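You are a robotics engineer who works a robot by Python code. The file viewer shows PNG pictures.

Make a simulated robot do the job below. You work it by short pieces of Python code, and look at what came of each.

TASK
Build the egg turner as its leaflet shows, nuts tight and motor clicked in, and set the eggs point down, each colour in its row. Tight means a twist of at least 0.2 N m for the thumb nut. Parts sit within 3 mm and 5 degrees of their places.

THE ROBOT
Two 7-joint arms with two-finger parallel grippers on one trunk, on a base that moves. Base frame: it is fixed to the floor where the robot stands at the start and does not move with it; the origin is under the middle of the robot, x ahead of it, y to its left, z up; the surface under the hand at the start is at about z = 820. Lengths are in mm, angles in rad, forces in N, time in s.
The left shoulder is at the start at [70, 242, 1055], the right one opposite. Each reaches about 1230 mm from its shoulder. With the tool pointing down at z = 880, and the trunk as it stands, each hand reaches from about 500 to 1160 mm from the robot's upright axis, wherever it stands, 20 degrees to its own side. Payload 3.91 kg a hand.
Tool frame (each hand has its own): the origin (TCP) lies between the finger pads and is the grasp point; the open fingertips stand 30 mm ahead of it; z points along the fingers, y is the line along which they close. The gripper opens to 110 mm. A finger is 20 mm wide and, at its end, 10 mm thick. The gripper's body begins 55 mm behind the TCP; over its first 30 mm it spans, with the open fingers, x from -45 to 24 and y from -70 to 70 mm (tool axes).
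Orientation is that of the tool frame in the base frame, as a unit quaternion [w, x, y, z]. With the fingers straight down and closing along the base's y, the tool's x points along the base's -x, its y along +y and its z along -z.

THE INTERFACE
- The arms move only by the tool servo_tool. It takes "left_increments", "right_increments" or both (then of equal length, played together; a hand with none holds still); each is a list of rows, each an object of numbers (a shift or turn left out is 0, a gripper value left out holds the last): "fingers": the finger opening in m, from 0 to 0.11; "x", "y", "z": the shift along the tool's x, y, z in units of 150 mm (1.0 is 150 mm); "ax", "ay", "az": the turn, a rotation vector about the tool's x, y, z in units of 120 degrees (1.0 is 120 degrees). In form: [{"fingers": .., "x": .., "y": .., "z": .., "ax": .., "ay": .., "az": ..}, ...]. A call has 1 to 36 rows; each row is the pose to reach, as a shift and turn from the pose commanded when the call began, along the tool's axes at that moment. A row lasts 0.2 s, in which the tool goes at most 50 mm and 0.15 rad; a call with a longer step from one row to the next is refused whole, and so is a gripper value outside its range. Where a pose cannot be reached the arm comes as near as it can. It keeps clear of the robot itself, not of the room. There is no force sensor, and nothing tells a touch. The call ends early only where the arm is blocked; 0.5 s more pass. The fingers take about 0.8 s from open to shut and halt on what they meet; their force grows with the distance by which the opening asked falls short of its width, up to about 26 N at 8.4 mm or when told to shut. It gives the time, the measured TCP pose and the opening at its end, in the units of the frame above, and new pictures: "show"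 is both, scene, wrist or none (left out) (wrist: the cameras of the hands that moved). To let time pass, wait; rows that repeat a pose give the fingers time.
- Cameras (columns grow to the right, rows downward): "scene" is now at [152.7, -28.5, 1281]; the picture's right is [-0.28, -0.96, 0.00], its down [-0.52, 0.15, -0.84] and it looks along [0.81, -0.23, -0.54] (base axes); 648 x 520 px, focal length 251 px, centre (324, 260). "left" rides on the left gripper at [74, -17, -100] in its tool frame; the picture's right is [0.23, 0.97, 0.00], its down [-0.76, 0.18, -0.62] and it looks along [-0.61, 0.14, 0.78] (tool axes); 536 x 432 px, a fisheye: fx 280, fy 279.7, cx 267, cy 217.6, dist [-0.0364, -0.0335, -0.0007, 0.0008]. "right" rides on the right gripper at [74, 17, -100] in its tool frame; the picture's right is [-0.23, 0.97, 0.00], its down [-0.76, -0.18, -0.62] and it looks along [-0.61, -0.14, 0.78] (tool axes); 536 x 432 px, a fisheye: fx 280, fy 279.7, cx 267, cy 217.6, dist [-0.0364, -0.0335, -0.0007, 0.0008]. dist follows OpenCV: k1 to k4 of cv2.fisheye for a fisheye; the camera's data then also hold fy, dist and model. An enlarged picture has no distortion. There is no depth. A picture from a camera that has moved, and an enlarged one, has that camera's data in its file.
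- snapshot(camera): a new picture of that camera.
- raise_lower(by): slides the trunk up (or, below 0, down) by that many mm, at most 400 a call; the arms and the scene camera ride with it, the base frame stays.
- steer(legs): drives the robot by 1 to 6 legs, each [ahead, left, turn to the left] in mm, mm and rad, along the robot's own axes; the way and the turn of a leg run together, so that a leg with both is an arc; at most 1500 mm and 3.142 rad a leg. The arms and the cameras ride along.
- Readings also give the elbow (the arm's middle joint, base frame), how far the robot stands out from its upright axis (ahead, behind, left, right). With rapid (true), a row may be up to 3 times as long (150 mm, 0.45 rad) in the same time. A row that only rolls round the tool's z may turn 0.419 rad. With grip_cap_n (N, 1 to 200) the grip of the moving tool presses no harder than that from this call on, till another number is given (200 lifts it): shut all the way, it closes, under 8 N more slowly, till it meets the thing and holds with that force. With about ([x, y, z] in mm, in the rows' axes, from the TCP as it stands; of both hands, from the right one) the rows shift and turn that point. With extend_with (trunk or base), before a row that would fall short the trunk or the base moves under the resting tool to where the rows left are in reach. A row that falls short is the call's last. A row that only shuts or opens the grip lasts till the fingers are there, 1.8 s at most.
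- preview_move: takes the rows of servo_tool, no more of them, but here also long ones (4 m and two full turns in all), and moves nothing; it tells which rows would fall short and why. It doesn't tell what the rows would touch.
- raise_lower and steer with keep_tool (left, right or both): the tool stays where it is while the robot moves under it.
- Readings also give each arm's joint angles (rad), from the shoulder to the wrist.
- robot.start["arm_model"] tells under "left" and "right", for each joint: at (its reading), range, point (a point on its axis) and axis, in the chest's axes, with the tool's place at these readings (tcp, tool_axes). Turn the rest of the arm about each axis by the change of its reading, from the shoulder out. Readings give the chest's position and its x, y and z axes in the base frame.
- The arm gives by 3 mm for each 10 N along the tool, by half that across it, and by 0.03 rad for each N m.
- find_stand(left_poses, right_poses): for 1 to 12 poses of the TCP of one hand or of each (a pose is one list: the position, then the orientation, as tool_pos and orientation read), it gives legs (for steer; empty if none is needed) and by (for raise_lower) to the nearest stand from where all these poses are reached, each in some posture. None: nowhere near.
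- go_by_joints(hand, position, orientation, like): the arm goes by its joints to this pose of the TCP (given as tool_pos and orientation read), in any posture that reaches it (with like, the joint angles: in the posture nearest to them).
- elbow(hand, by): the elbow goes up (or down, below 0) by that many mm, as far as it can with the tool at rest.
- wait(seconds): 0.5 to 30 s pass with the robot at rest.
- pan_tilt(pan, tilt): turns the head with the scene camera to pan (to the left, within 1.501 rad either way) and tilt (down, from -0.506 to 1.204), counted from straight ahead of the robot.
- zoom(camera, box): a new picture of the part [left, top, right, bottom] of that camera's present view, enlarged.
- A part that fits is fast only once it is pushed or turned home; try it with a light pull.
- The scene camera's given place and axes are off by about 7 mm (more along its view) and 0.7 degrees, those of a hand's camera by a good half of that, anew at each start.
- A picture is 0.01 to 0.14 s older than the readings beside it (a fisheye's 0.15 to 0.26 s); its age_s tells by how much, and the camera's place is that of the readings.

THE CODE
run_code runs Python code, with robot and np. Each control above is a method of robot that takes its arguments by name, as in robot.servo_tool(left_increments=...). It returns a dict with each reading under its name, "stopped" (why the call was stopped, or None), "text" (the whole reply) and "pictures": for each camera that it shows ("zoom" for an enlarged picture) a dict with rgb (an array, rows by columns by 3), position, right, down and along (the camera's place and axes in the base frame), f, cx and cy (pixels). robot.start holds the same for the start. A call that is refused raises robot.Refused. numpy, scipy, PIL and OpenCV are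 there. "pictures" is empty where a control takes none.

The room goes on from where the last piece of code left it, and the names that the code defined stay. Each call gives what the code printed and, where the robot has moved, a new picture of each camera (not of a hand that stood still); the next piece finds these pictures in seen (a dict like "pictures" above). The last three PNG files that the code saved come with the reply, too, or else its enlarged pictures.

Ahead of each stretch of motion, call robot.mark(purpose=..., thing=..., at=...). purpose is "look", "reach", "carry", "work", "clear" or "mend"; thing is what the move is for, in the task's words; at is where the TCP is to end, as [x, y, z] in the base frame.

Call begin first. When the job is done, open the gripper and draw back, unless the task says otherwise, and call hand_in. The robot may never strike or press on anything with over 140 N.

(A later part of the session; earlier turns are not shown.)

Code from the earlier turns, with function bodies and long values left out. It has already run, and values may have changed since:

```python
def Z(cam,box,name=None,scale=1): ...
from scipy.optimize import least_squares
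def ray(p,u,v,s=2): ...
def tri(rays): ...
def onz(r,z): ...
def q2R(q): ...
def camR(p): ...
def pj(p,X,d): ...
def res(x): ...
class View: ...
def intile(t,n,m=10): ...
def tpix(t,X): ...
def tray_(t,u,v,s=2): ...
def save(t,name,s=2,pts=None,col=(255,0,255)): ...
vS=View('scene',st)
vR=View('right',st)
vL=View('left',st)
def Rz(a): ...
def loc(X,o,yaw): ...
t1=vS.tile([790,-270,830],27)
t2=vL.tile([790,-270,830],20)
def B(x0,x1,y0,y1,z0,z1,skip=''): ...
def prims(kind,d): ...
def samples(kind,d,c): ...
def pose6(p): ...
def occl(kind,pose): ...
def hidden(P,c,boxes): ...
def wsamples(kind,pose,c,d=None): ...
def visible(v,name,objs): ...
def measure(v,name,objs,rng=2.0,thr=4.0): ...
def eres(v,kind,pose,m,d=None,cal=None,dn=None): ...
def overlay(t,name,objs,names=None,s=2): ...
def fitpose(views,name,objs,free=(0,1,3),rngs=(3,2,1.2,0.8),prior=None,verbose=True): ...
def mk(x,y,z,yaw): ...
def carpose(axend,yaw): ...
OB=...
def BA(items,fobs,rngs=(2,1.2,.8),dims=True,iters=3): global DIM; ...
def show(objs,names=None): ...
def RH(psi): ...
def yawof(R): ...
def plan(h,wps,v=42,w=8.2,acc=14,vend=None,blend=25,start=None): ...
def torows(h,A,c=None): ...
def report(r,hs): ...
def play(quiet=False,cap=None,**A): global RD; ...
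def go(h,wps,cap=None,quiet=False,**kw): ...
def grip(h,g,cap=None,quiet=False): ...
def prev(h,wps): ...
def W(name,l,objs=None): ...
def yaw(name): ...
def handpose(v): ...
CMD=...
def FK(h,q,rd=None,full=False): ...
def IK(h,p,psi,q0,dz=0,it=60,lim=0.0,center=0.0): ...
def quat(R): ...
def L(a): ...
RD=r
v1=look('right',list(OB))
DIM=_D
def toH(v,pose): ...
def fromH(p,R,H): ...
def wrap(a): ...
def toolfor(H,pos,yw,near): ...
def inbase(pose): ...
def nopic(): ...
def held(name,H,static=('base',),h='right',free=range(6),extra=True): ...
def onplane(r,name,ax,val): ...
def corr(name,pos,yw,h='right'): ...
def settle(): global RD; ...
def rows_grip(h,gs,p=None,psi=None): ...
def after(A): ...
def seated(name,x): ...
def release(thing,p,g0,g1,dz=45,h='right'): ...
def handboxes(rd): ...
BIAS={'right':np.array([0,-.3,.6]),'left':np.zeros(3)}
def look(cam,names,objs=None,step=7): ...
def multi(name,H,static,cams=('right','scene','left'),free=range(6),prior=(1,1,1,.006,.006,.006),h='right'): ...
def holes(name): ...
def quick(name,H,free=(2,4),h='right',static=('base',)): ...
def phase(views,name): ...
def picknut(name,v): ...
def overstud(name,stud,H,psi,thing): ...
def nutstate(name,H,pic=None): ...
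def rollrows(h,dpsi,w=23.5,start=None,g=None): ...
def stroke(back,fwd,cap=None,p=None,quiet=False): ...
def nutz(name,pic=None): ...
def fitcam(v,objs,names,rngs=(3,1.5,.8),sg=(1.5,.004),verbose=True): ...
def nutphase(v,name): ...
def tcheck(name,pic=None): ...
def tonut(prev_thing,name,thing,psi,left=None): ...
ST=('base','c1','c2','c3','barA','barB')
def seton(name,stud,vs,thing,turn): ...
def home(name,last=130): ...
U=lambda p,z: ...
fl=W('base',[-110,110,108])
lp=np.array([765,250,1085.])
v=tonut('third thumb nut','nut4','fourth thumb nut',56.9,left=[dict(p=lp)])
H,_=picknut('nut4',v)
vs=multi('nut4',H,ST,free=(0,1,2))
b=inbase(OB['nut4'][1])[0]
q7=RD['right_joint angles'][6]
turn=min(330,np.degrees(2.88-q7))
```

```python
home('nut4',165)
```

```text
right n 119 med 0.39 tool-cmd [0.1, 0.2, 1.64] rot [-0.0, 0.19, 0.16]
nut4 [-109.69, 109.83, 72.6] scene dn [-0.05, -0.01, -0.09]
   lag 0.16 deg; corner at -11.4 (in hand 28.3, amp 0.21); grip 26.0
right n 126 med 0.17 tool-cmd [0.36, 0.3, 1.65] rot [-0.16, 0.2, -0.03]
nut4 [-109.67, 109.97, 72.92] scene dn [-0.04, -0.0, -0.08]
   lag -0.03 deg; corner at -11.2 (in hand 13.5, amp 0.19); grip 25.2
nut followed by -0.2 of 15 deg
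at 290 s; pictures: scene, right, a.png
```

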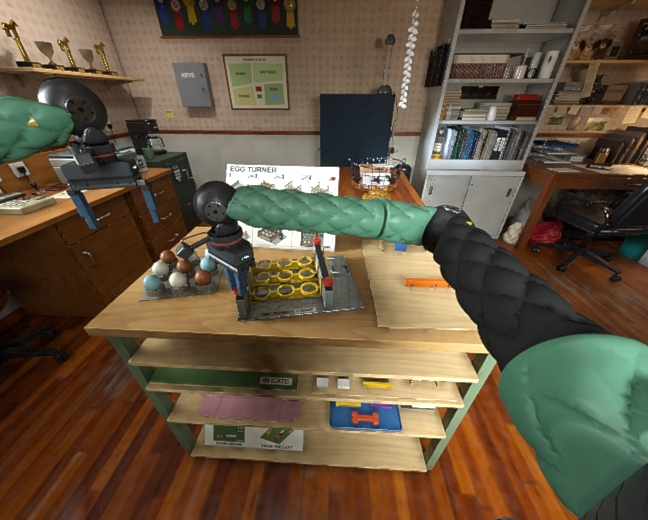

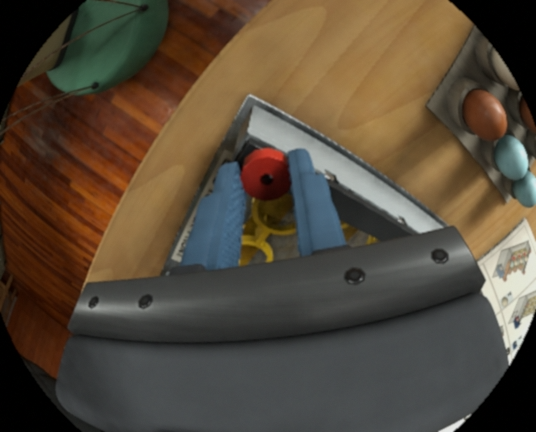

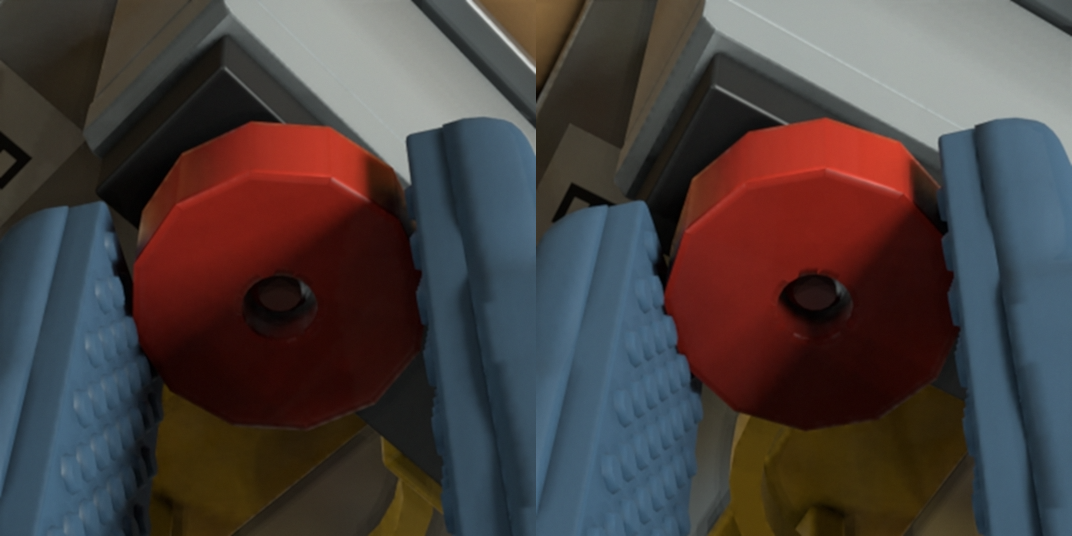

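```python
for k,u,v_,z in [('FLout',514,797,3),('FLpiece',629,788,3),('FRpiece',752,773,3),('FRout',867,763,3),('BLpiece_in',558,578,3),('BRpiece_in',675,570,3),('BRcorner_in',765,565,3),('BLout',446,580,3)]: print(k,onplane(tray_(t1,u,v_),'base',2,z))
for k,a_,b_ in [('FRtop_out',(t1,867,709),(t2,396,258)),('BRtop_out',(t1,783,503),(t2,505,545)),('FRpiece top in',(t1,750,709),(t2,506,306))]:
    X,e=tri([tray_(*a_),tray_(*b_)]); print(k,loc(X,OB['base'][1][:3],OB['base'][1][3]),e)
p=CMD['right']['p'].copy(); robot.mark(purpose='clear',thing='fourth thumb nut',at=L(p+[0,0,25]))
A=rows_grip('right',[34]); A=np.vstack([A,plan('right',[dict(dz=25,v=14)],start=after(A))]); play(right=A,quiet=True)
gp=W('motor',[0,0,82])-BIAS['right']; robot.mark(purpose='reach',thing='motor',at=L(gp))
go('right',[dict(p=np.r_[p[:2],975],b=12),dict(p=np.r_[gp[:2],975],psi=yaw('motor')+180,g=64,b=15),dict(p=gp+[0,0,45],v=15)]); settle()
v20=look('right',['motor','board','link']); s20=look('scene',['motor','board','link','base','c1','c2','c3']); fitcam(s20,OB,['base','board','link','c1','c2','c3']); fitcam(v20,OB,['board','link','motor'])
overlay(v20.box([170,80,370,280]),'a.png',OB,['motor']); overlay(s20.tile(W('motor',[0,0,45]),27),'b.png',OB,['motor'])
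```

```text
FLout [  10.7 -153.2    3. ]
FLpiece [  10.3 -168.4    3. ]
FRpiece [  11.1 -185.     3. ]
FRout [  11.  -200.4    3. ]
BLpiece_in [  59.8 -168.7    3. ]
BRpiece_in [  59.2 -185.     3. ]
BRcorner_in [  58.5 -197.5    3. ]
BLout [  61.7 -153.5    3. ]
FRtop_out [   9.5 -199.4   12.6] [0.2, 0.2]
BRtop_out [  61.  -200.2   11.3] [0.1, 0.1]
FRpiece top in [  11.6 -184.4   12.9] [0.1, 0.1]
t=296.6 right pos [ 840.6 -522.8  954.4] err [0.5 0.2 1.3] psi 61.5 rot err deg [-0.35, -0.08, -0.06] grip 63.2 q [1.53, 1.05, -1.33, 1.5, 1.52, -1.76, -0.64]
scene n 1425 med 0.27 dn [1.14, 0.2, -0.21] [0.0, -0.08, -0.03]
right n 133 med 0.29 tool-cmd [1.9, -0.9, 2.11] rot [-0.11, 0.23, -0.06]
at 297 s; pictures: scene, right, a.png, b.png
```

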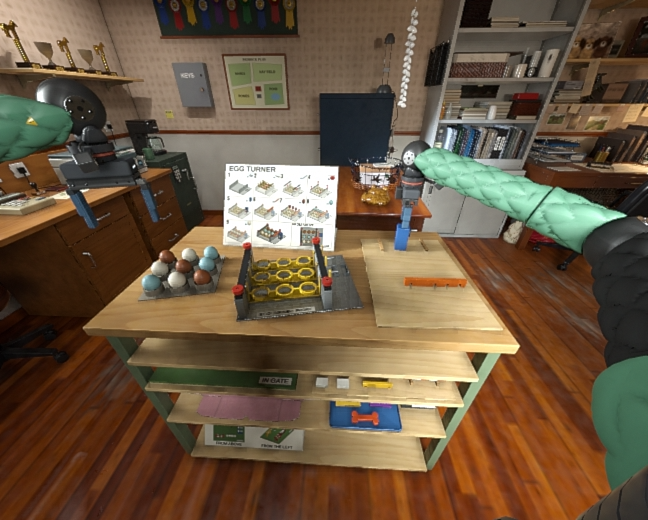

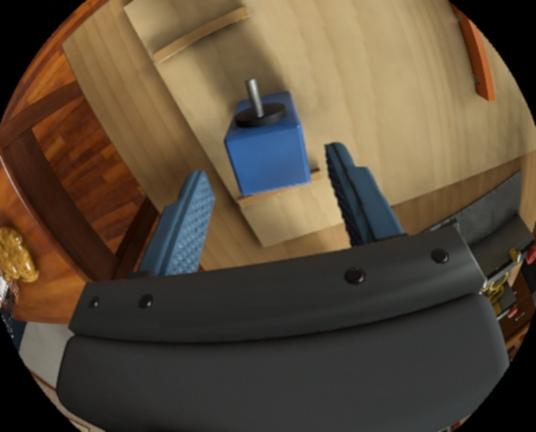

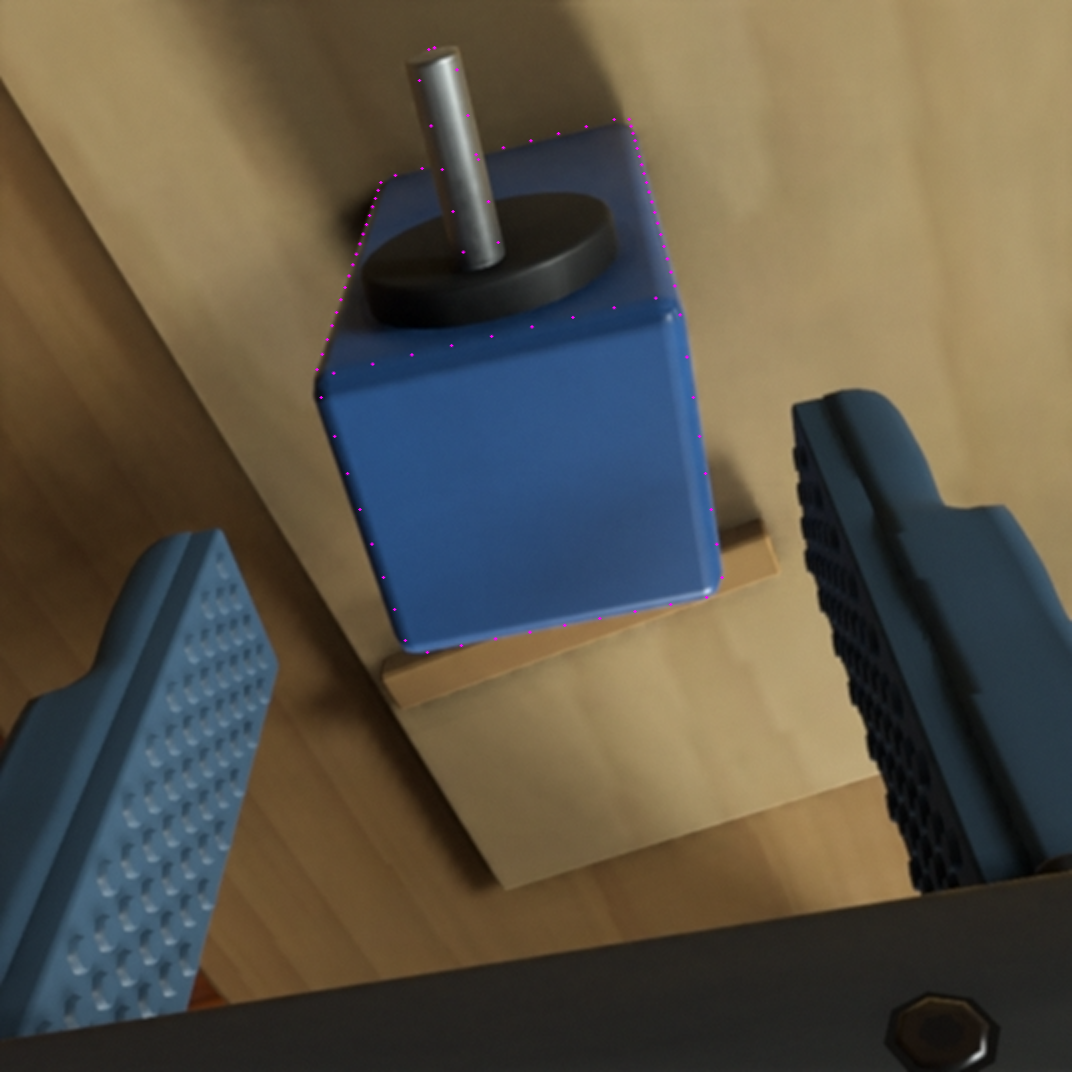

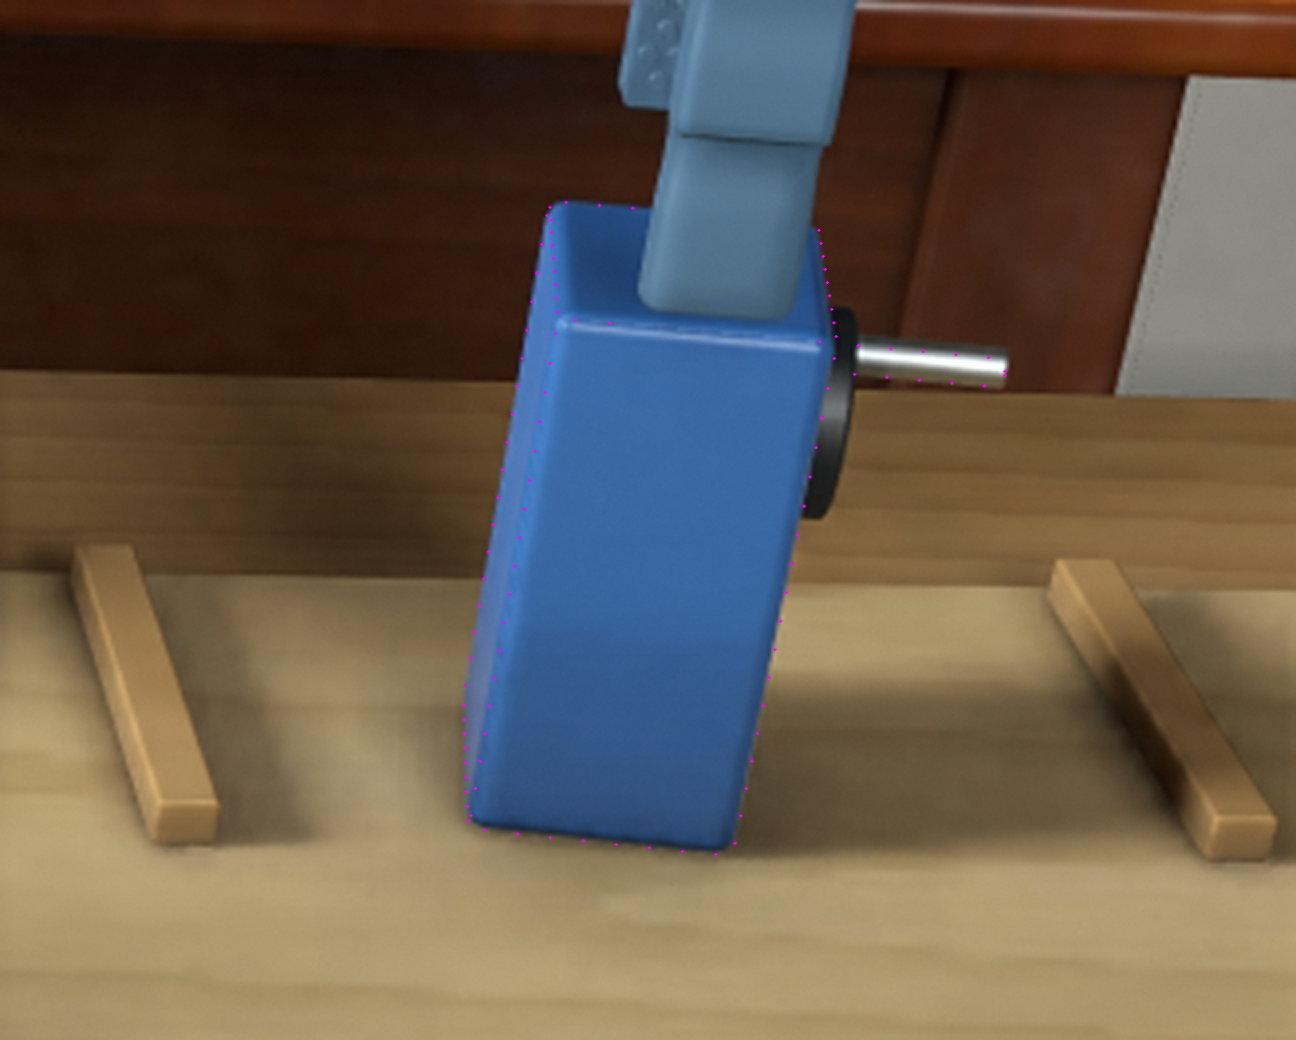

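```python
_samples=samples
def samples(kind,d,c):
    if kind!='motor': return _samples(kind,d,c)
    r=d['mr']; lo=np.array([-d['mb']+r,-d['ma']+r,r]); hi=np.array([d['mb']-r,d['ma']-r,d['mh']-r]); Lh=(lo,hi); P=[];T=[];K=[]
    for ax in range(3):
        j,k=[m for m in range(3) if m!=ax]
        for a in(0,1):
            for b in(0,1):
                n=16 if ax==2 else 10; t=(np.arange(n)+.5)/n; p=np.zeros((n,3)); p[:,ax]=lo[ax]+t*(hi[ax]-lo[ax]); p[:,j]=Lh[a][j]; p[:,k]=Lh[b][k]
                e=np.eye(3)[ax]; w=c-p[0]; w[ax]=0; D_=np.linalg.norm(w); w/=D_; nn=np.cross(e,w); q=np.zeros(3);q[j]=2*a-1;q[k]=2*b-1
                if nn@q<0: nn=-nn
                nn=nn*np.sqrt(1-(r/D_)**2)+w*r/D_
                P.append(p+r*nn);T.append(np.tile(e,(n,1)));K.append(np.full(n,nn[j]*q[j]>0 and nn[k]*q[k]>0))
    a=np.array([d['mb']+6,0,d['mp']]);b=np.array([d['me']-1,0,d['mp']]); n=np.cross([1,0,0],c-a);n/=np.linalg.norm(n); t=np.linspace(0,1,6)[:,None]
    for s in(-1,1): P.append(a+(b-a)*t+s*2.5*n);T.append(np.tile([1.,0,0],(6,1)));K.append(np.full(6,True))
    return np.vstack(P),np.vstack(T),np.concatenate(K)
_occl=occl
def occl(kind,pose):
    o=_occl(kind,pose)
    if kind=='motor':
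        oo,R=pose6(pose); o[0]=(o[0][0],o[0][1],o[0][2]-1.2); o.append((oo+R@[22,0,DIM['mp']-12],R,np.array([2.5,15,15.])))
    return o
DIM.update(mr=2.5,ma=22.,mb=20.,mh=88.,mp=77.)
M0={k:(a,b.copy()) for k,(a,b) in OB.items() if k in('motor','board','link')}; M0['motor'][1][2]=825.8
def fitdims(views,name,objs,dn,free,rngs=(2,1.2,.8,.6),occ=None,sd=1.0):
    kind=objs[name][0]; free=list(free); d0=np.array([DIM[k] for k in dn]); p0=objs[name][1].copy()
    for rng in rngs:
        p=objs[name][1].copy(); ms=[(v,measure(v,name,(occ or {}).get(id(v),objs)|{name:objs[name]},rng)) for v in views]; ms=[(v,m) for v,m in ms if len(m)]
        def f(x):
            q=p.copy();q[free]=x[:len(free)]; d=dict(DIM);d.update(zip(dn,x[len(free):])); return np.concatenate([eres(v,kind,q,m,d) for v,m in ms]+[(x[len(free):]-d0)/sd,((q-p0)/[3,3,3,.05,.05,.05])[free]])
        s=least_squares(f,np.r_[p[free],[DIM[k] for k in dn]],loss='cauchy',f_scale=max(1,rng),x_scale='jac'); p[free]=s.x[:len(free)]; objs[name]=(kind,p); DIM.update(zip(dn,s.x[len(free):]))
    print(name,p[:3].round(2).tolist(),np.degrees(p[3:]).round(2).tolist(),{k:round(float(DIM[k]),2) for k in dn},[len(m) for v,m in ms],np.median(abs(s.fun)).round(2))
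fitcam(v20,OB,['board','link'])
fitdims([v20,s20,v1,vR,vL,vS],'motor',M0,['ma','mb','mh','mp','mr'],(0,1,2,3))
OB['motor']=M0['motor']; fitcam(v20,OB,['board','link','motor']); print(loc(handpose(v20)[0],OB['motor'][1][:3],OB['motor'][1][3]))
overlay(v20.box([170,80,370,280]),'a.png',OB,['motor'],s=2)
```

```text
right n 54 med 0.16 tool-cmd [0.45, -0.68, 1.77] rot [-0.04, -0.01, -0.21]
motor [839.72, -523.04, 826.59] [-118.81, 0.0, 0.0] {'ma': 22.03, 'mb': 20.11, 'mh': 87.99, 'mp': 77.73, 'mr': 3.54} [81, 70, 66, 25, 46, 74] 0.34
right n 136 med 0.21 tool-cmd [0.89, -0.5, 1.77] rot [-0.08, 0.07, -0.14]
[ -0.2   1.3 128.3]
at 297 s; pictures: a.png
```

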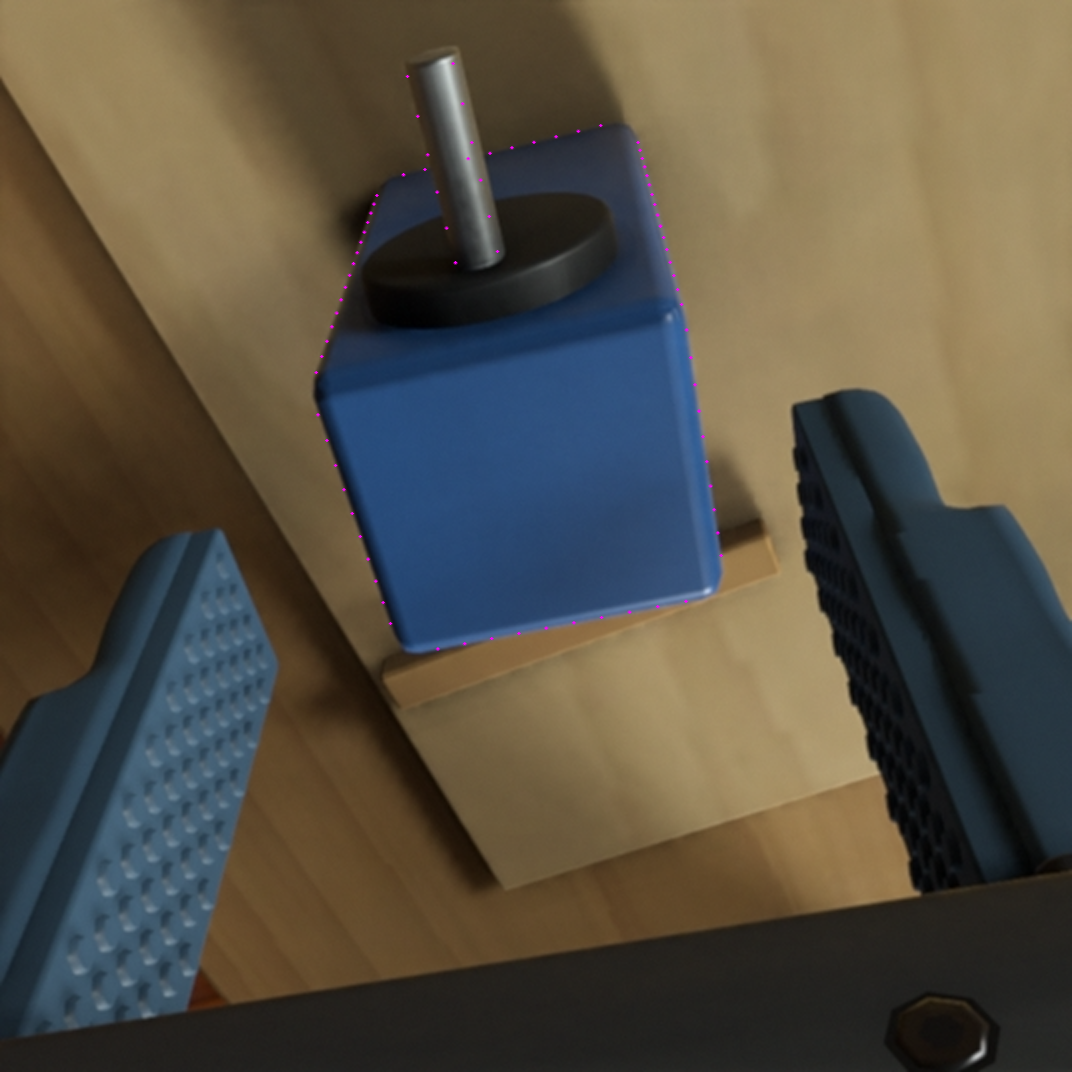

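```python
e=loc(handpose(v20)[0],OB['motor'][1][:3],OB['motor'][1][3]); c=CMD['right']; p=c['p']+Rz(OB['motor'][1][3])@[-e[0],-e[1],82-e[2]]
A=plan('right',[dict(p=p+[0,0,30],psi=yaw('motor')+180.1,v=12,b=5),dict(p=p,g=56,v=12)]); A=np.vstack([A,rows_grip('right',(51,47,43,38,30),A[-1,:3],A[-1,3])]); play(right=A)
v=look('right',['motor','board','link']); s=look('scene',['motor','board','link','base']); fitcam(s,OB,['base','board','link']); fitpose([s],'motor',OB,free=(0,1,3),rngs=(2,1,.6)); fitcam(v,OB,['motor','board','link'])
H=toH(v,OB['motor'][1]); print(H[0].round(2),np.degrees(fromH(np.zeros(3),RH(0),H)[3:]).round(2)); assert 40<RD['right_gripper_width']<45
KX,KY=35.7,-176.7
p,psi=toolfor(H,W('base',[KX,KY,20]),yaw('base')+90,-90); p-=BIAS['right']; c=CMD['right']; print(p,psi)
wps=[dict(dz=20,v=14,b=8),dict(p=np.r_[c['p'][:2],1020],b=35),dict(p=np.r_[p[:2],1020],psi=psi,b=12),dict(p=p+[0,0,40],v=22,b=5),dict(p=p,v=12)]
A=plan('right',wps); pr=robot.preview_move(right_increments=torows('right',A[::2])); print(len(A),pr['text']); assert 'every row' in pr['text']
robot.mark(purpose='carry',thing='motor',at=L(p-[0,0,16.5]))
play(right=A); settle()
vs=multi('motor',H,ST,cams=('right','scene'))
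overlay(vs[1].tile(W('base',[KX,KY,35]),27),'a.png',OB,['motor','base']); overlay(vs[0].tile(W('base',[KX,KY+22,15]),45),'b.png',OB,['motor','base'])
```

```text
t=300.0 right pos [ 838.5 -521.7  907.1] err [-0.3  0.8  0.3] psi 61.3 rot err deg [-0.06, 0.1, 0.04] grip 43.6 q [1.47, 1.06, -1.34, 1.51, 1.5, -1.7, -0.63]
scene n 404 med 0.29 dn [0.84, 0.61, 0.1] [0.05, -0.06, -0.02]
motor [ 839.9 -523.2  826.6] [-118.62, 0.0, 0.0] n [68] med 0.33
right n 93 med 0.33 tool-cmd [1.2, -0.49, 1.38] rot [-0.05, 0.25, 0.05]
[ 0.  -0.2 81.6] [-180.     0.2    0.2]
[ 764.2 -263.   921.7] -97.5740497222422
30 every row is in reach
t=307.2 right pos [ 764.7 -263.1  921.7] err [ 0.5 -0.1  0. ] psi -97.6 rot err deg [-0.25, -0.06, -0.13] grip 43.6 q [1.56, 0.9, -1.44, 1.85, 1.59, -1.69, 2.65]
right n 612 med 0.53 tool-cmd [-0.48, -0.7, 1.68] rot [-0.43, -0.38, -0.05]
scene n 1393 med 0.29 dn [0.61, -0.88, -0.83] [-0.07, -0.03, -0.07]
by grip ([35.9, -177.7, 21.08], [89.95, 0.54, -0.24])
motor [ 764.1 -264.3  841.9] [81.9, 0.51, -0.38] n [53, 55] med 0.15
by sight ([35.98, -177.76, 21.27], [89.43, 0.51, -0.38])
at 308 s; pictures: scene, right, a.png, b.png
```

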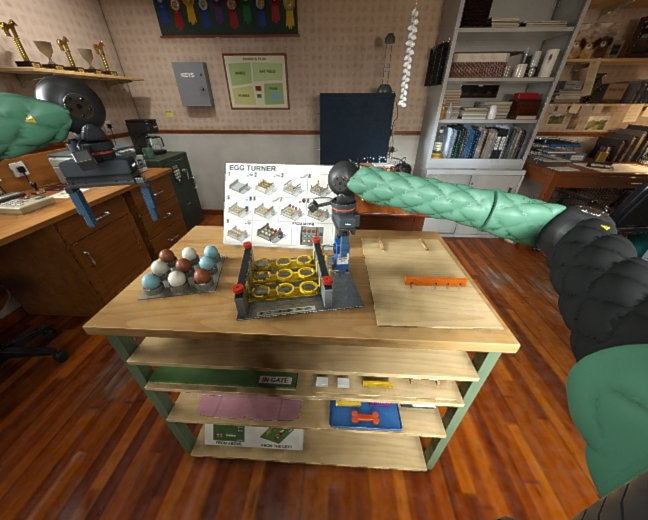

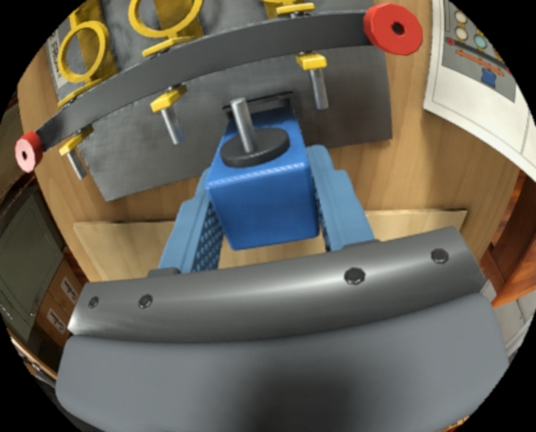

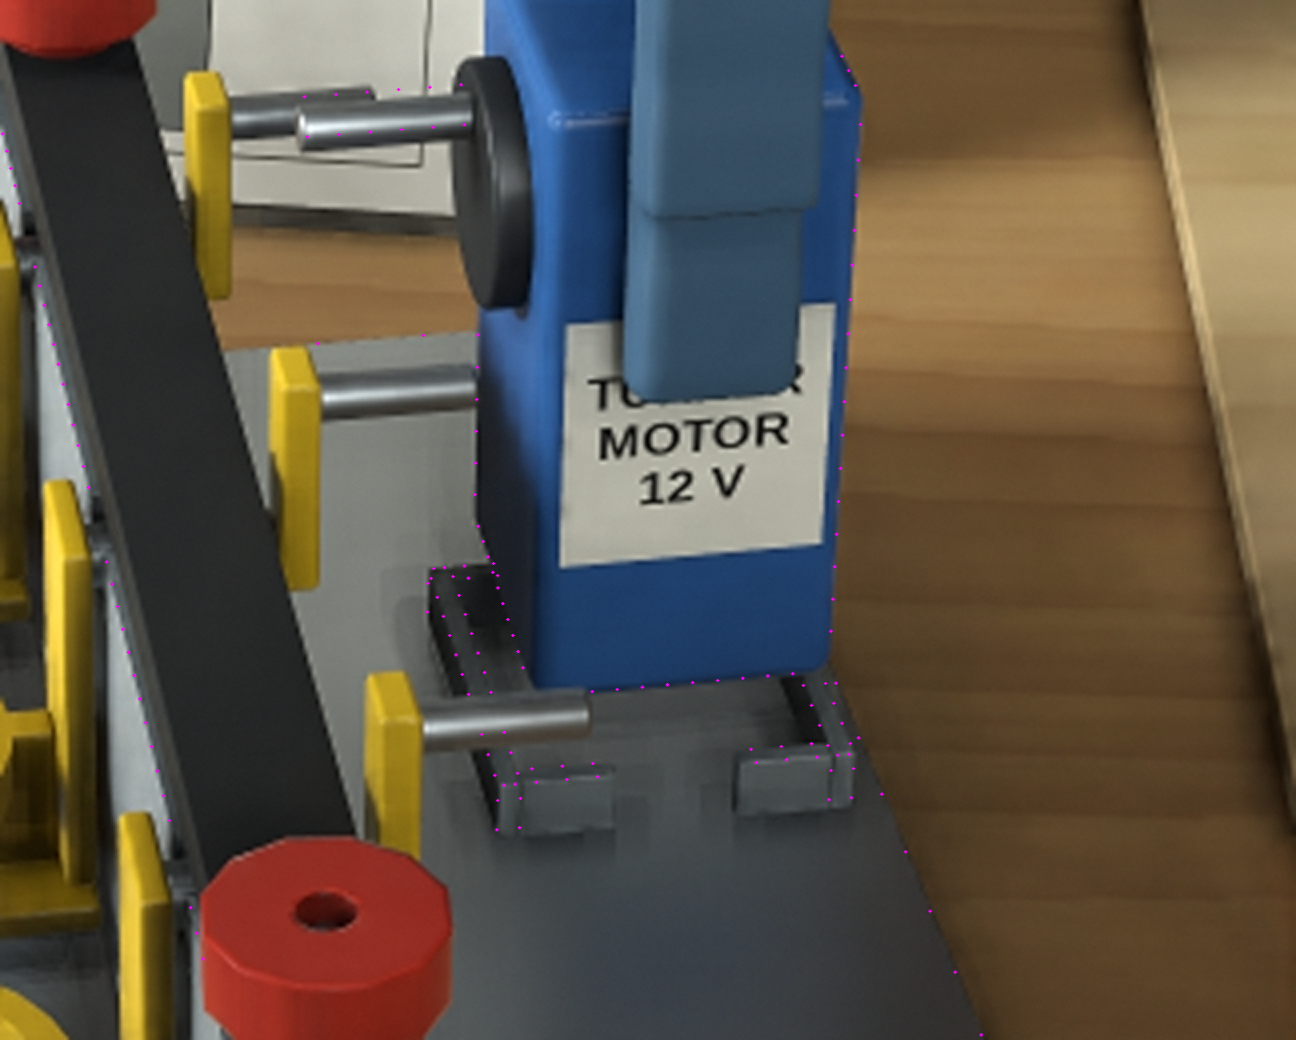

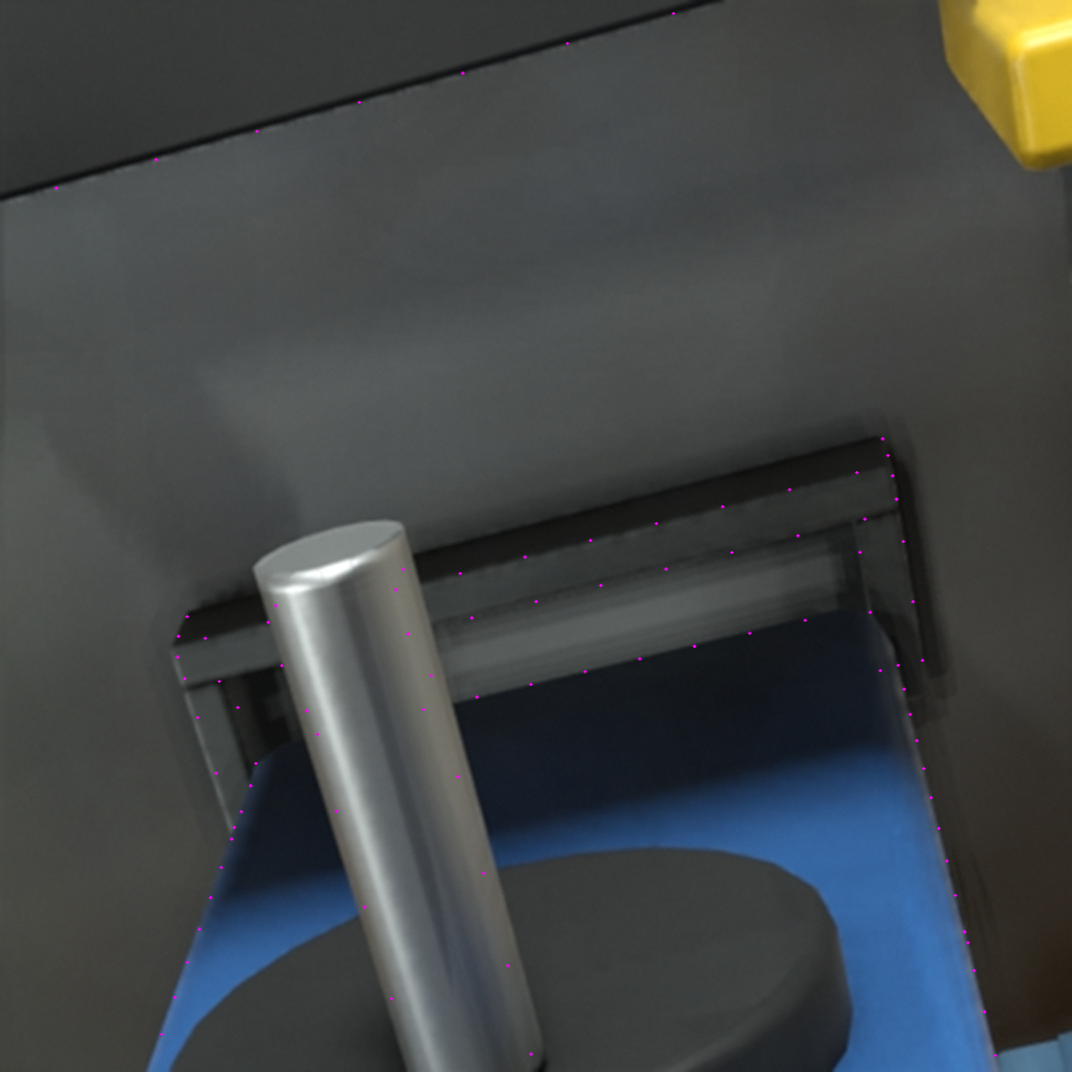

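```python
th=vs[0].tiles[-1]; ts=vs[1].tiles[-1]
for k,a_,b_ in [('FL out top',(th,172,649),(ts,497,782)),('BL out top',(th,890,465),(ts,428,570)),('FL out bot',(th,188,612),(ts,499,836))]:
    X,e=tri([tray_(*a_),tray_(*b_)]); print(k,loc(X,OB['base'][1][:3],OB['base'][1][3]).round(2).tolist(),e)
for k,u,v_ in [('FLin',217,681),('BLin',853,521),('FLout',172,649),('BLout',890,465)]: print(k,onplane(tray_(th,u,v_),'base',2,11.5).round(2).tolist())
for k,u,v_ in [('FLout',497,782),('FRout',854,750),('FLseam',520,781),('FRseam',832,753)]: print(k,onplane(tray_(ts,u,v_),'base',2,11.5).round(2).tolist())
T=dict(OB); fitdims(vs,'motor',T,['mp'],range(6),rngs=(2,1.2,.8,.6)); print(inbase(T['motor'][1])); nopic()
```

```text
FL out top [9.48, -152.56, 13.08] [0.1, 0.1]
BL out top [60.23, -152.68, 12.33] [0.1, 0.1]
FL out bot [9.46, -152.79, 4.35] [0.2, 0.2]
FLin [11.48, -155.84, 11.5]
BLin [57.2, -155.84, 11.5]
FLout [9.11, -153.04, 11.5]
BLout [60.26, -152.93, 11.5]
FLout [11.6, -152.93, 11.5]
FRout [11.62, -200.35, 11.5]
FLseam [11.37, -155.92, 11.5]
FRseam [11.4, -197.36, 11.5]
motor [764.13, -264.41, 841.71] [81.95, 0.57, -0.45] {'mp': 78.43} [51, 55] 0.23
([36.05, -177.85, 21.06], [89.48, 0.57, -0.45])
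at 308 s; pictures: n.png
```

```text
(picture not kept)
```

```python
DIM.update(kx=35.0,kz=12.6,plz=3.8,mp=77.5); KX,KY=34.75,-176.45
OB['motor'][1][3]+=np.radians(0.25); Hm=toH(vs[0],OB['motor'][1])
p,psi=corr('motor',W('base',[KX,KY,4.0]),yaw('base')+90); print(p-CMD['right']['p'])
go('right',[dict(p=p+[0,0,13.5],psi=psi,v=2,b=1),dict(p=p+[0,0,8],v=2,b=1),dict(p=p,v=3)]); settle()
def motstate(pic=None):
    c=CMD['right']; p0=fromH(c['p']+[-.4,-.6,1.6],RH(c['psi']),Hm); OB['motor']=('motor',p0.copy()); OB['motor'][1][2]=max(p0[2],824.6)
    v=look('right',['motor']+list(ST),step=6); fitcam(v,OB,ST,rngs=(8,5,3,1.5,.8),sg=(4,.004)); OB['motor']=('motor',fromH(*handpose(v),Hm)); print('by grip',inbase(OB['motor'][1]))
    s=look('scene',['motor','base','c1','c2','c3']); fitcam(s,OB,['base','c1','c2','c3'],verbose=False); fitpose([v,s],'motor',OB,free=range(6),rngs=(3,2,1,.6),prior=(2,2,2,.01,.01,.01),verbose=False)
    print('by sight',inbase(OB['motor'][1]),'in hand',toH(v,OB['motor'][1])[0].round(2).tolist())
    if pic: overlay(s.tile(W('base',[KX,KY,30]),22),pic,OB,['motor'],s=1)
    return v,s
motstate('a.png');
```

```text
[ -1.1   1.5 -17.3]
t=309.5 right pos [ 763.4 -261.5  906.3] err [0.3 0.  1.9] psi -97.3 rot err deg [-0.24, 0.1, 0.04] grip 43.6 q [1.54, 0.9, -1.44, 1.85, 1.57, -1.67, 2.65]
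right n 621 med 0.65 tool-cmd [0.13, -0.1, 3.24] rot [-0.53, -0.28, 0.16]
by grip ([35.14, -175.93, 5.56], [90.2, 0.63, -0.29])
by sight ([35.04, -175.89, 5.28], [89.26, 0.51, -0.33]) in hand [0.01, -0.26, 81.71]
at 310 s; pictures: scene, right, a.png
```

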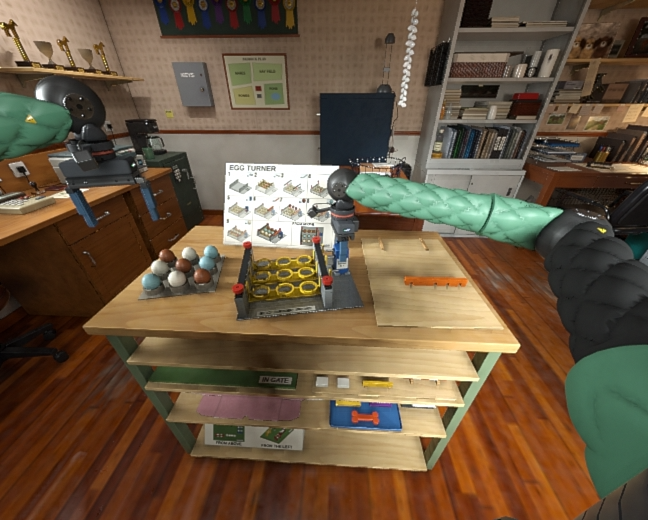

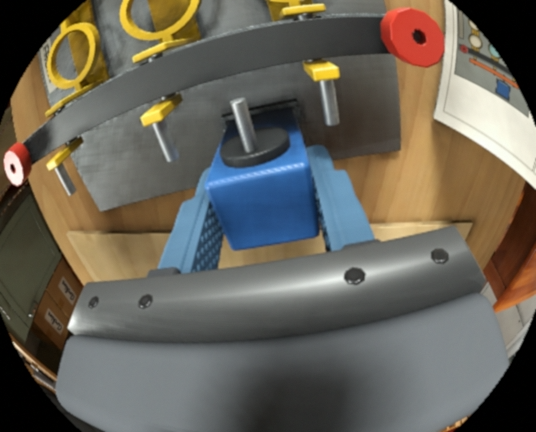

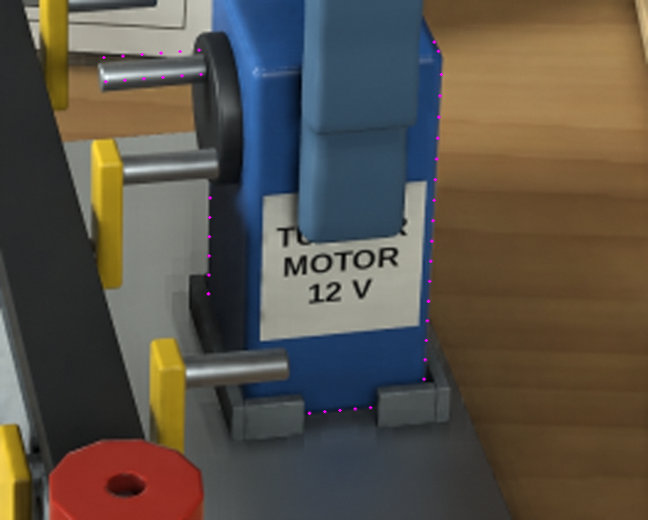

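```python
pseat=CMD['right']['p'].copy()
robot.mark(purpose='work',thing='motor',at=L(pseat))
go('right',[dict(dz=-8,v=3)]); settle()
def motstate(pic=None,z=4.3):
    OB['motor']=('motor',np.r_[W('base',[35,-176.2,z]),np.radians(yaw('base')+90),0,0]); c=CMD['right']
    v=look('right',['motor']+list(ST),step=6); tz=np.array(RD['right_tool_pos'])[2]+1-c['p'][2]-BIAS['right'][2]
    if abs(v.p0[2]-v.given[0][2])>1e-6: v.p0=v.p0+[0,0,tz]
    fitcam(v,OB,ST,rngs=(5,3,1.5,.8),sg=(3,.004)); OB['motor']=('motor',fromH(*handpose(v),Hm)); print('by grip',inbase(OB['motor'][1]))
    s=look('scene',['motor','base','c1','c2','c3']); fitcam(s,OB,['base','c1','c2','c3'],verbose=False); fitpose([v,s],'motor',OB,free=range(6),rngs=(3,2,1,.6),prior=(2,2,2,.01,.01,.01),verbose=False)
    print('by sight',inbase(OB['motor'][1]),'in hand',toH(v,OB['motor'][1])[0].round(2).tolist())
    if pic: overlay(s.tile(W('base',[KX,KY,30]),22),pic,OB,['motor'],s=1)
    return v,s
motstate('a.png');
```

```text
t=311.0 right pos [ 763.  -262.7  904.5] err [-0.1 -1.2  8.1] psi -97.3 rot err deg [0.09, 0.08, 0.04] grip 43.6 q [1.53, 0.9, -1.44, 1.85, 1.57, -1.67, 2.64]
right n 616 med 0.71 tool-cmd [-0.34, -0.87, 10.34] rot [-0.32, -0.28, 0.13]
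by grip ([34.73, -176.47, 4.66], [90.18, 0.42, -0.26])
by sight ([34.76, -176.3, 4.29], [89.18, 0.18, -0.42]) in hand [0.15, -0.13, 81.8]
at 311 s; pictures: scene, a.png
```

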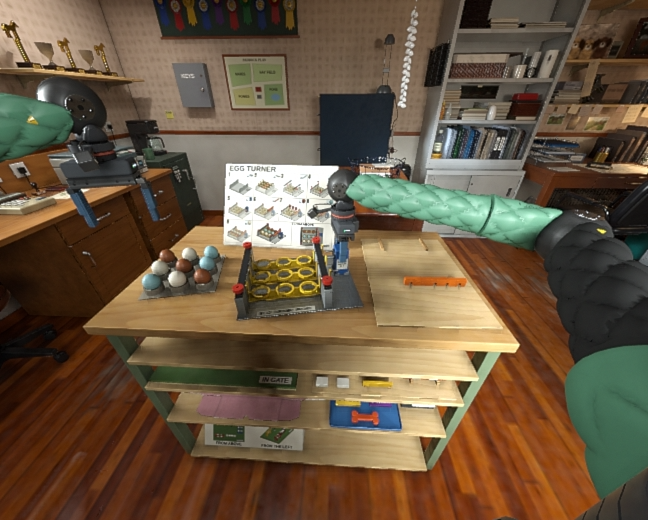

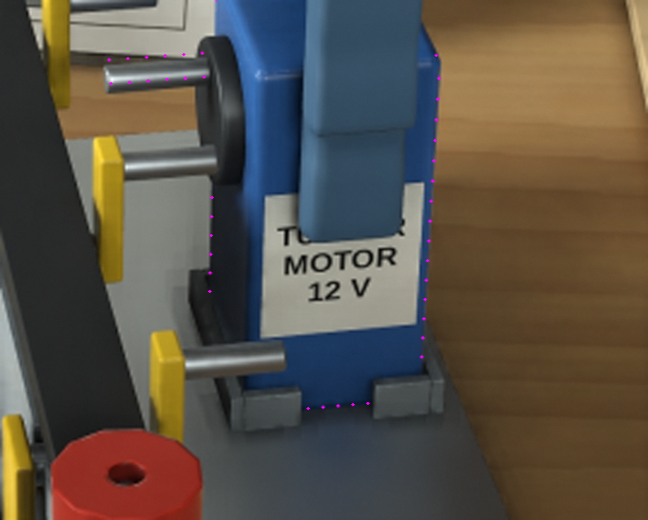

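```python
go('right',[dict(p=pseat+[0,0,3.2],v=4)]); settle()
v,s=motstate('a.png')
T=dict(OB); fitcam(s,OB,['board','link']); fitpose([s],'base',T,free=(0,1,2,3,5),rngs=(2,1,.6)); show(OB,['base'])
```

```text
t=312.3 right pos [ 763.1 -262.7  904.5] err [-0.  -1.2 -3.1] psi -97.3 rot err deg [0.16, -0.01, 0.04] grip 43.6 q [1.53, 0.9, -1.44, 1.86, 1.57, -1.67, 2.65]
right n 617 med 0.69 tool-cmd [-0.32, -0.85, -0.81] rot [-0.32, -0.26, 0.13]
by grip ([34.73, -176.45, 4.71], [90.18, 0.42, -0.25])
by sight ([34.72, -176.22, 4.22], [89.11, 0.08, -0.39]) in hand [0.21, -0.17, 81.92]
scene n 46 med 0.36 dn [-0.67, 0.54, -0.47] [0.09, 0.05, 0.1]
base [752.1 -83.1 821.1] [-7.63, 0.0, -0.15] n [260] med 0.44
base [751.72, -83.37, 820.64] [-7.53, 0.0, 0.0]
at 313 s; pictures: scene, a.png
```

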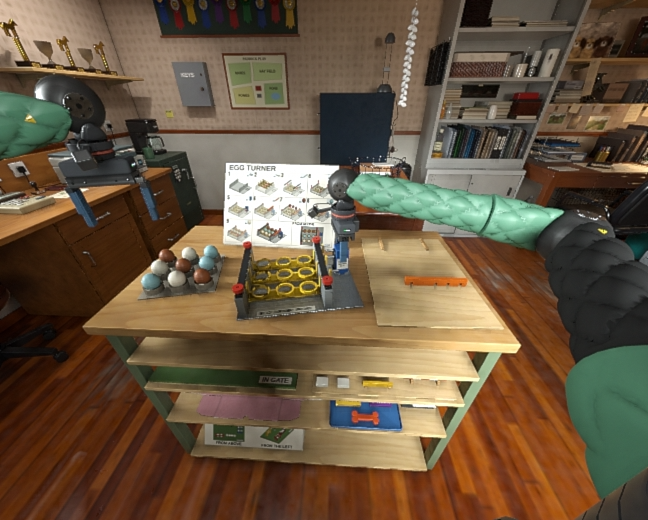

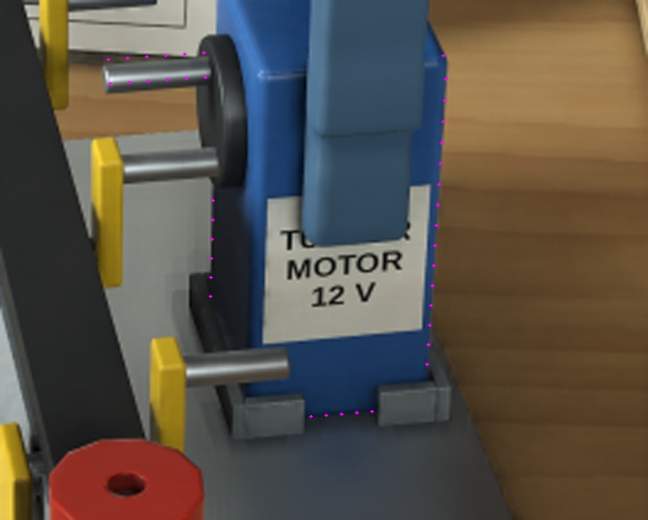

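```python
p=CMD['right']['p'].copy()
release('motor',p+[0,0,-2.5],38,58,dz=52)
gp=W('link',[-35,0,24-12+30])-BIAS['right']; robot.mark(purpose='reach',thing='orange link',at=L(gp))
go('right',[dict(p=np.r_[p[:2],968],b=6),dict(p=np.r_[gp[:2],955],psi=yaw('link'),g=32,b=40),dict(p=gp+[0,0,24],v=20)]); settle()
ST2=ST+('motor','nut1','nut2','nut3','nut4')
s21=look('scene',['link','board','base','motor','c1','c2','c3']); fitcam(s21,OB,['base','c1','c2','c3','board']); fitpose([s21],'motor',OB,free=(0,1,3),rngs=(2,1,.6)); print(inbase(OB['motor'][1]))
v21=look('right',['link','board','base']); fitcam(v21,OB,['link','board']); e=loc(handpose(v21)[0],OB['link'][1][:3],OB['link'][1][3]); print(e)
t=s21.tile(W('link',[0,0,12]),36); overlay(t,'a.png',OB,['link']); tlk=t
```

```text
t=318.2 right pos [ 626.3 -469.6  891.9] err [ 1.2  0.2 -0.2] psi -108.6 rot err deg [0.25, 0.04, 0.09] grip 32.7 q [1.44, 1.37, -1.37, 2.08, 1.58, -1.64, 2.6]
scene n 1323 med 0.26 dn [0.91, 0.41, -0.47] [0.02, -0.05, -0.03]
motor [ 763.3 -262.5  824.9] [82.48, 0.08, -0.39] n [60] med 0.19
([34.92, -176.06, 4.22], [90.02, 0.08, -0.39])
right n 60 med 0.29 tool-cmd [1.28, -0.61, -0.41] rot [0.2, 0.23, -0.11]
[-35.1   1.3  65. ]
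at 319 s; pictures: scene, right, a.png
```

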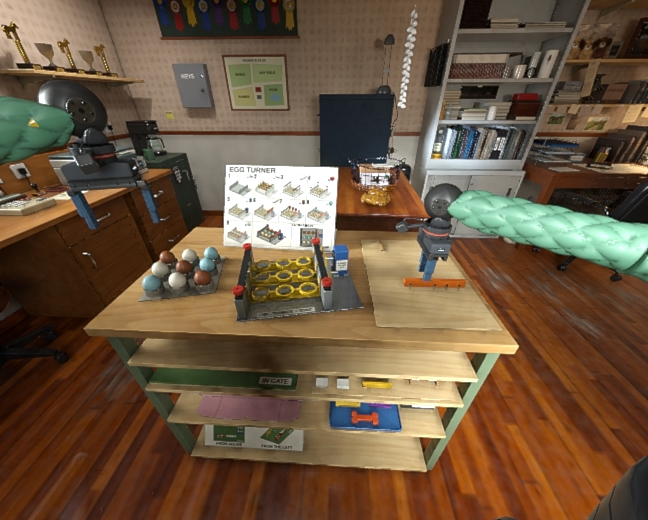

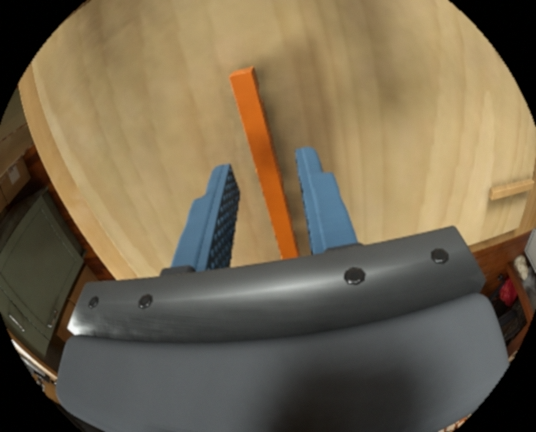

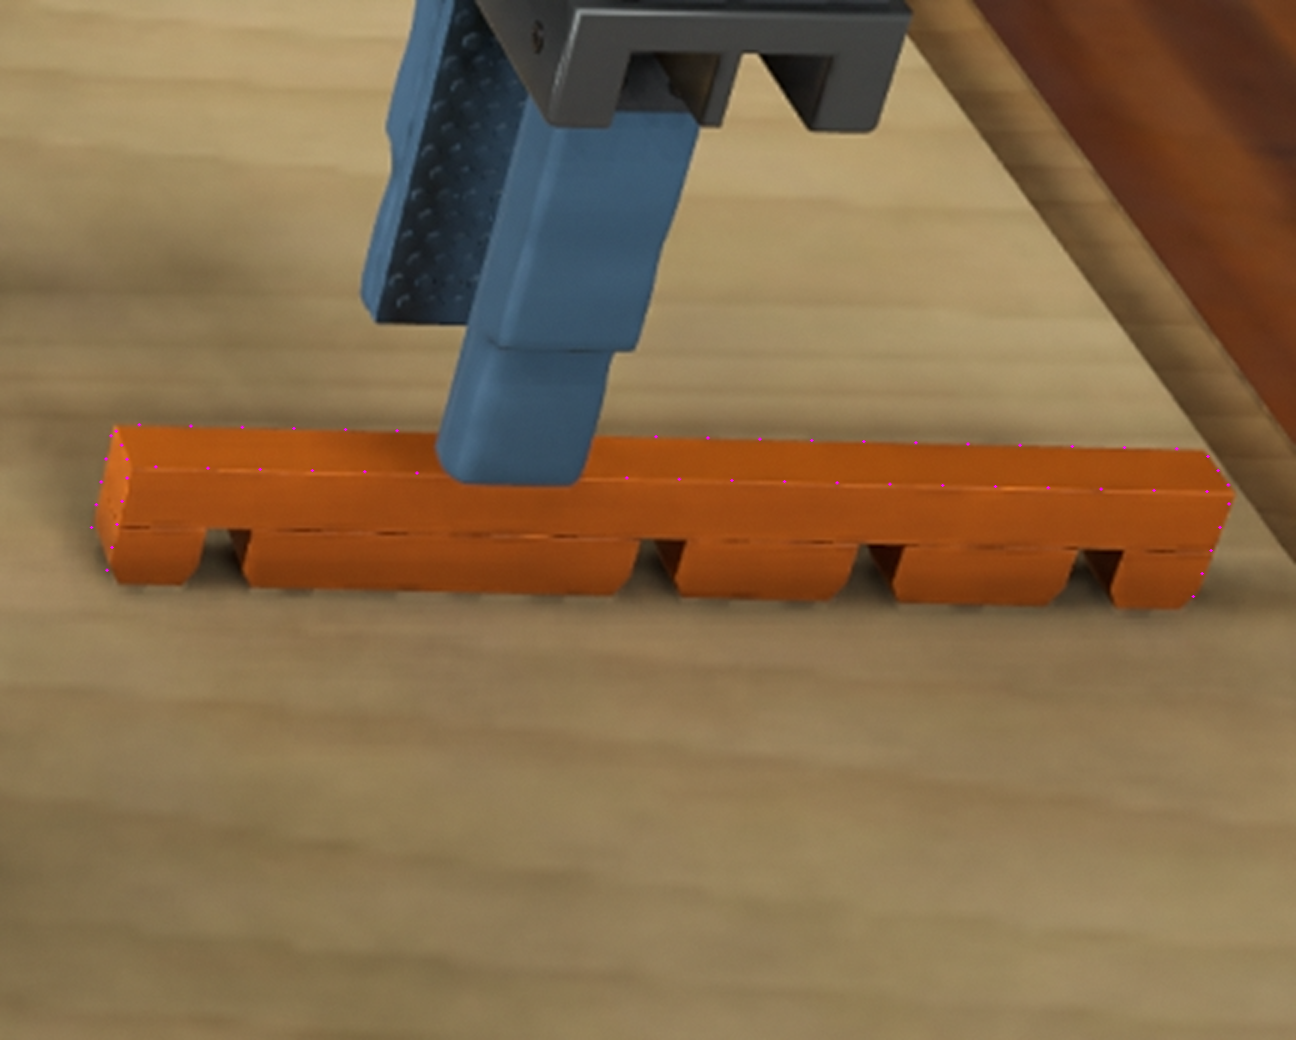

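```python
for u,v_ in [(206,529),(251,530),(640,539),(685,540),(857,545),(904,546),(1079,550),(1124,551),(188,584),(1183,608)]: print(onplane(tray_(tlk,u,v_),'link',1,-5.8).round(1).tolist(),end=' ')
c=CMD['right']; p=c['p']+Rz(OB['link'][1][3])@[0,-e[1]*.8,-23.5]
A=plan('right',[dict(p=p,g=25,v=10)]); A=np.vstack([A,rows_grip('right',(20,16,12,7,0),A[-1,:3],A[-1,3])]); play(right=A)
v=look('right',['link','board']); s=look('scene',['link','board','base']); fitcam(s,OB,['base','board']); fitpose([s],'link',OB,free=(0,1,3),rngs=(2,1,.6)); fitcam(v,OB,['link','board'])
H=toH(v,OB['link'][1]); print(H[0].round(2),np.degrees(fromH(np.zeros(3),RH(0),H)[3:]).round(2))
t=s.box([294,222,330,251]); save(t,'a.png')
```

```text
[-73.5, -5.8, 11.5] [-66.2, -5.8, 11.5] [-3.5, -5.8, 11.6] [3.8, -5.8, 11.6] [31.4, -5.8, 11.4] [39.0, -5.8, 11.4] [67.0, -5.8, 11.5] [74.2, -5.8, 11.5] [-74.4, -5.8, -0.0] [87.0, -5.8, 0.0] t=321.2 right pos [ 624.6 -467.5  868.6] err [0.5 2.  0. ] psi -108.6 rot err deg [0.35, 0.11, 0.02] grip 11.0 q [1.41, 1.37, -1.38, 2.08, 1.56, -1.6, 2.6]
scene n 308 med 0.36 dn [1.07, -0.62, 0.1] [-0.03, -0.06, 0.06]
link [ 613.3 -503.4  826.7] [-108.46, 0.0, 0.0] n [54] med 0.26
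right n 38 med 0.10 tool-cmd [0.41, -0.09, 1.04] rot [0.08, -0.01, 0.02]
[-35.7   0.1  42.9] [ 0.1 -0.1  0. ]
at 321 s; pictures: scene, right, a.png
```

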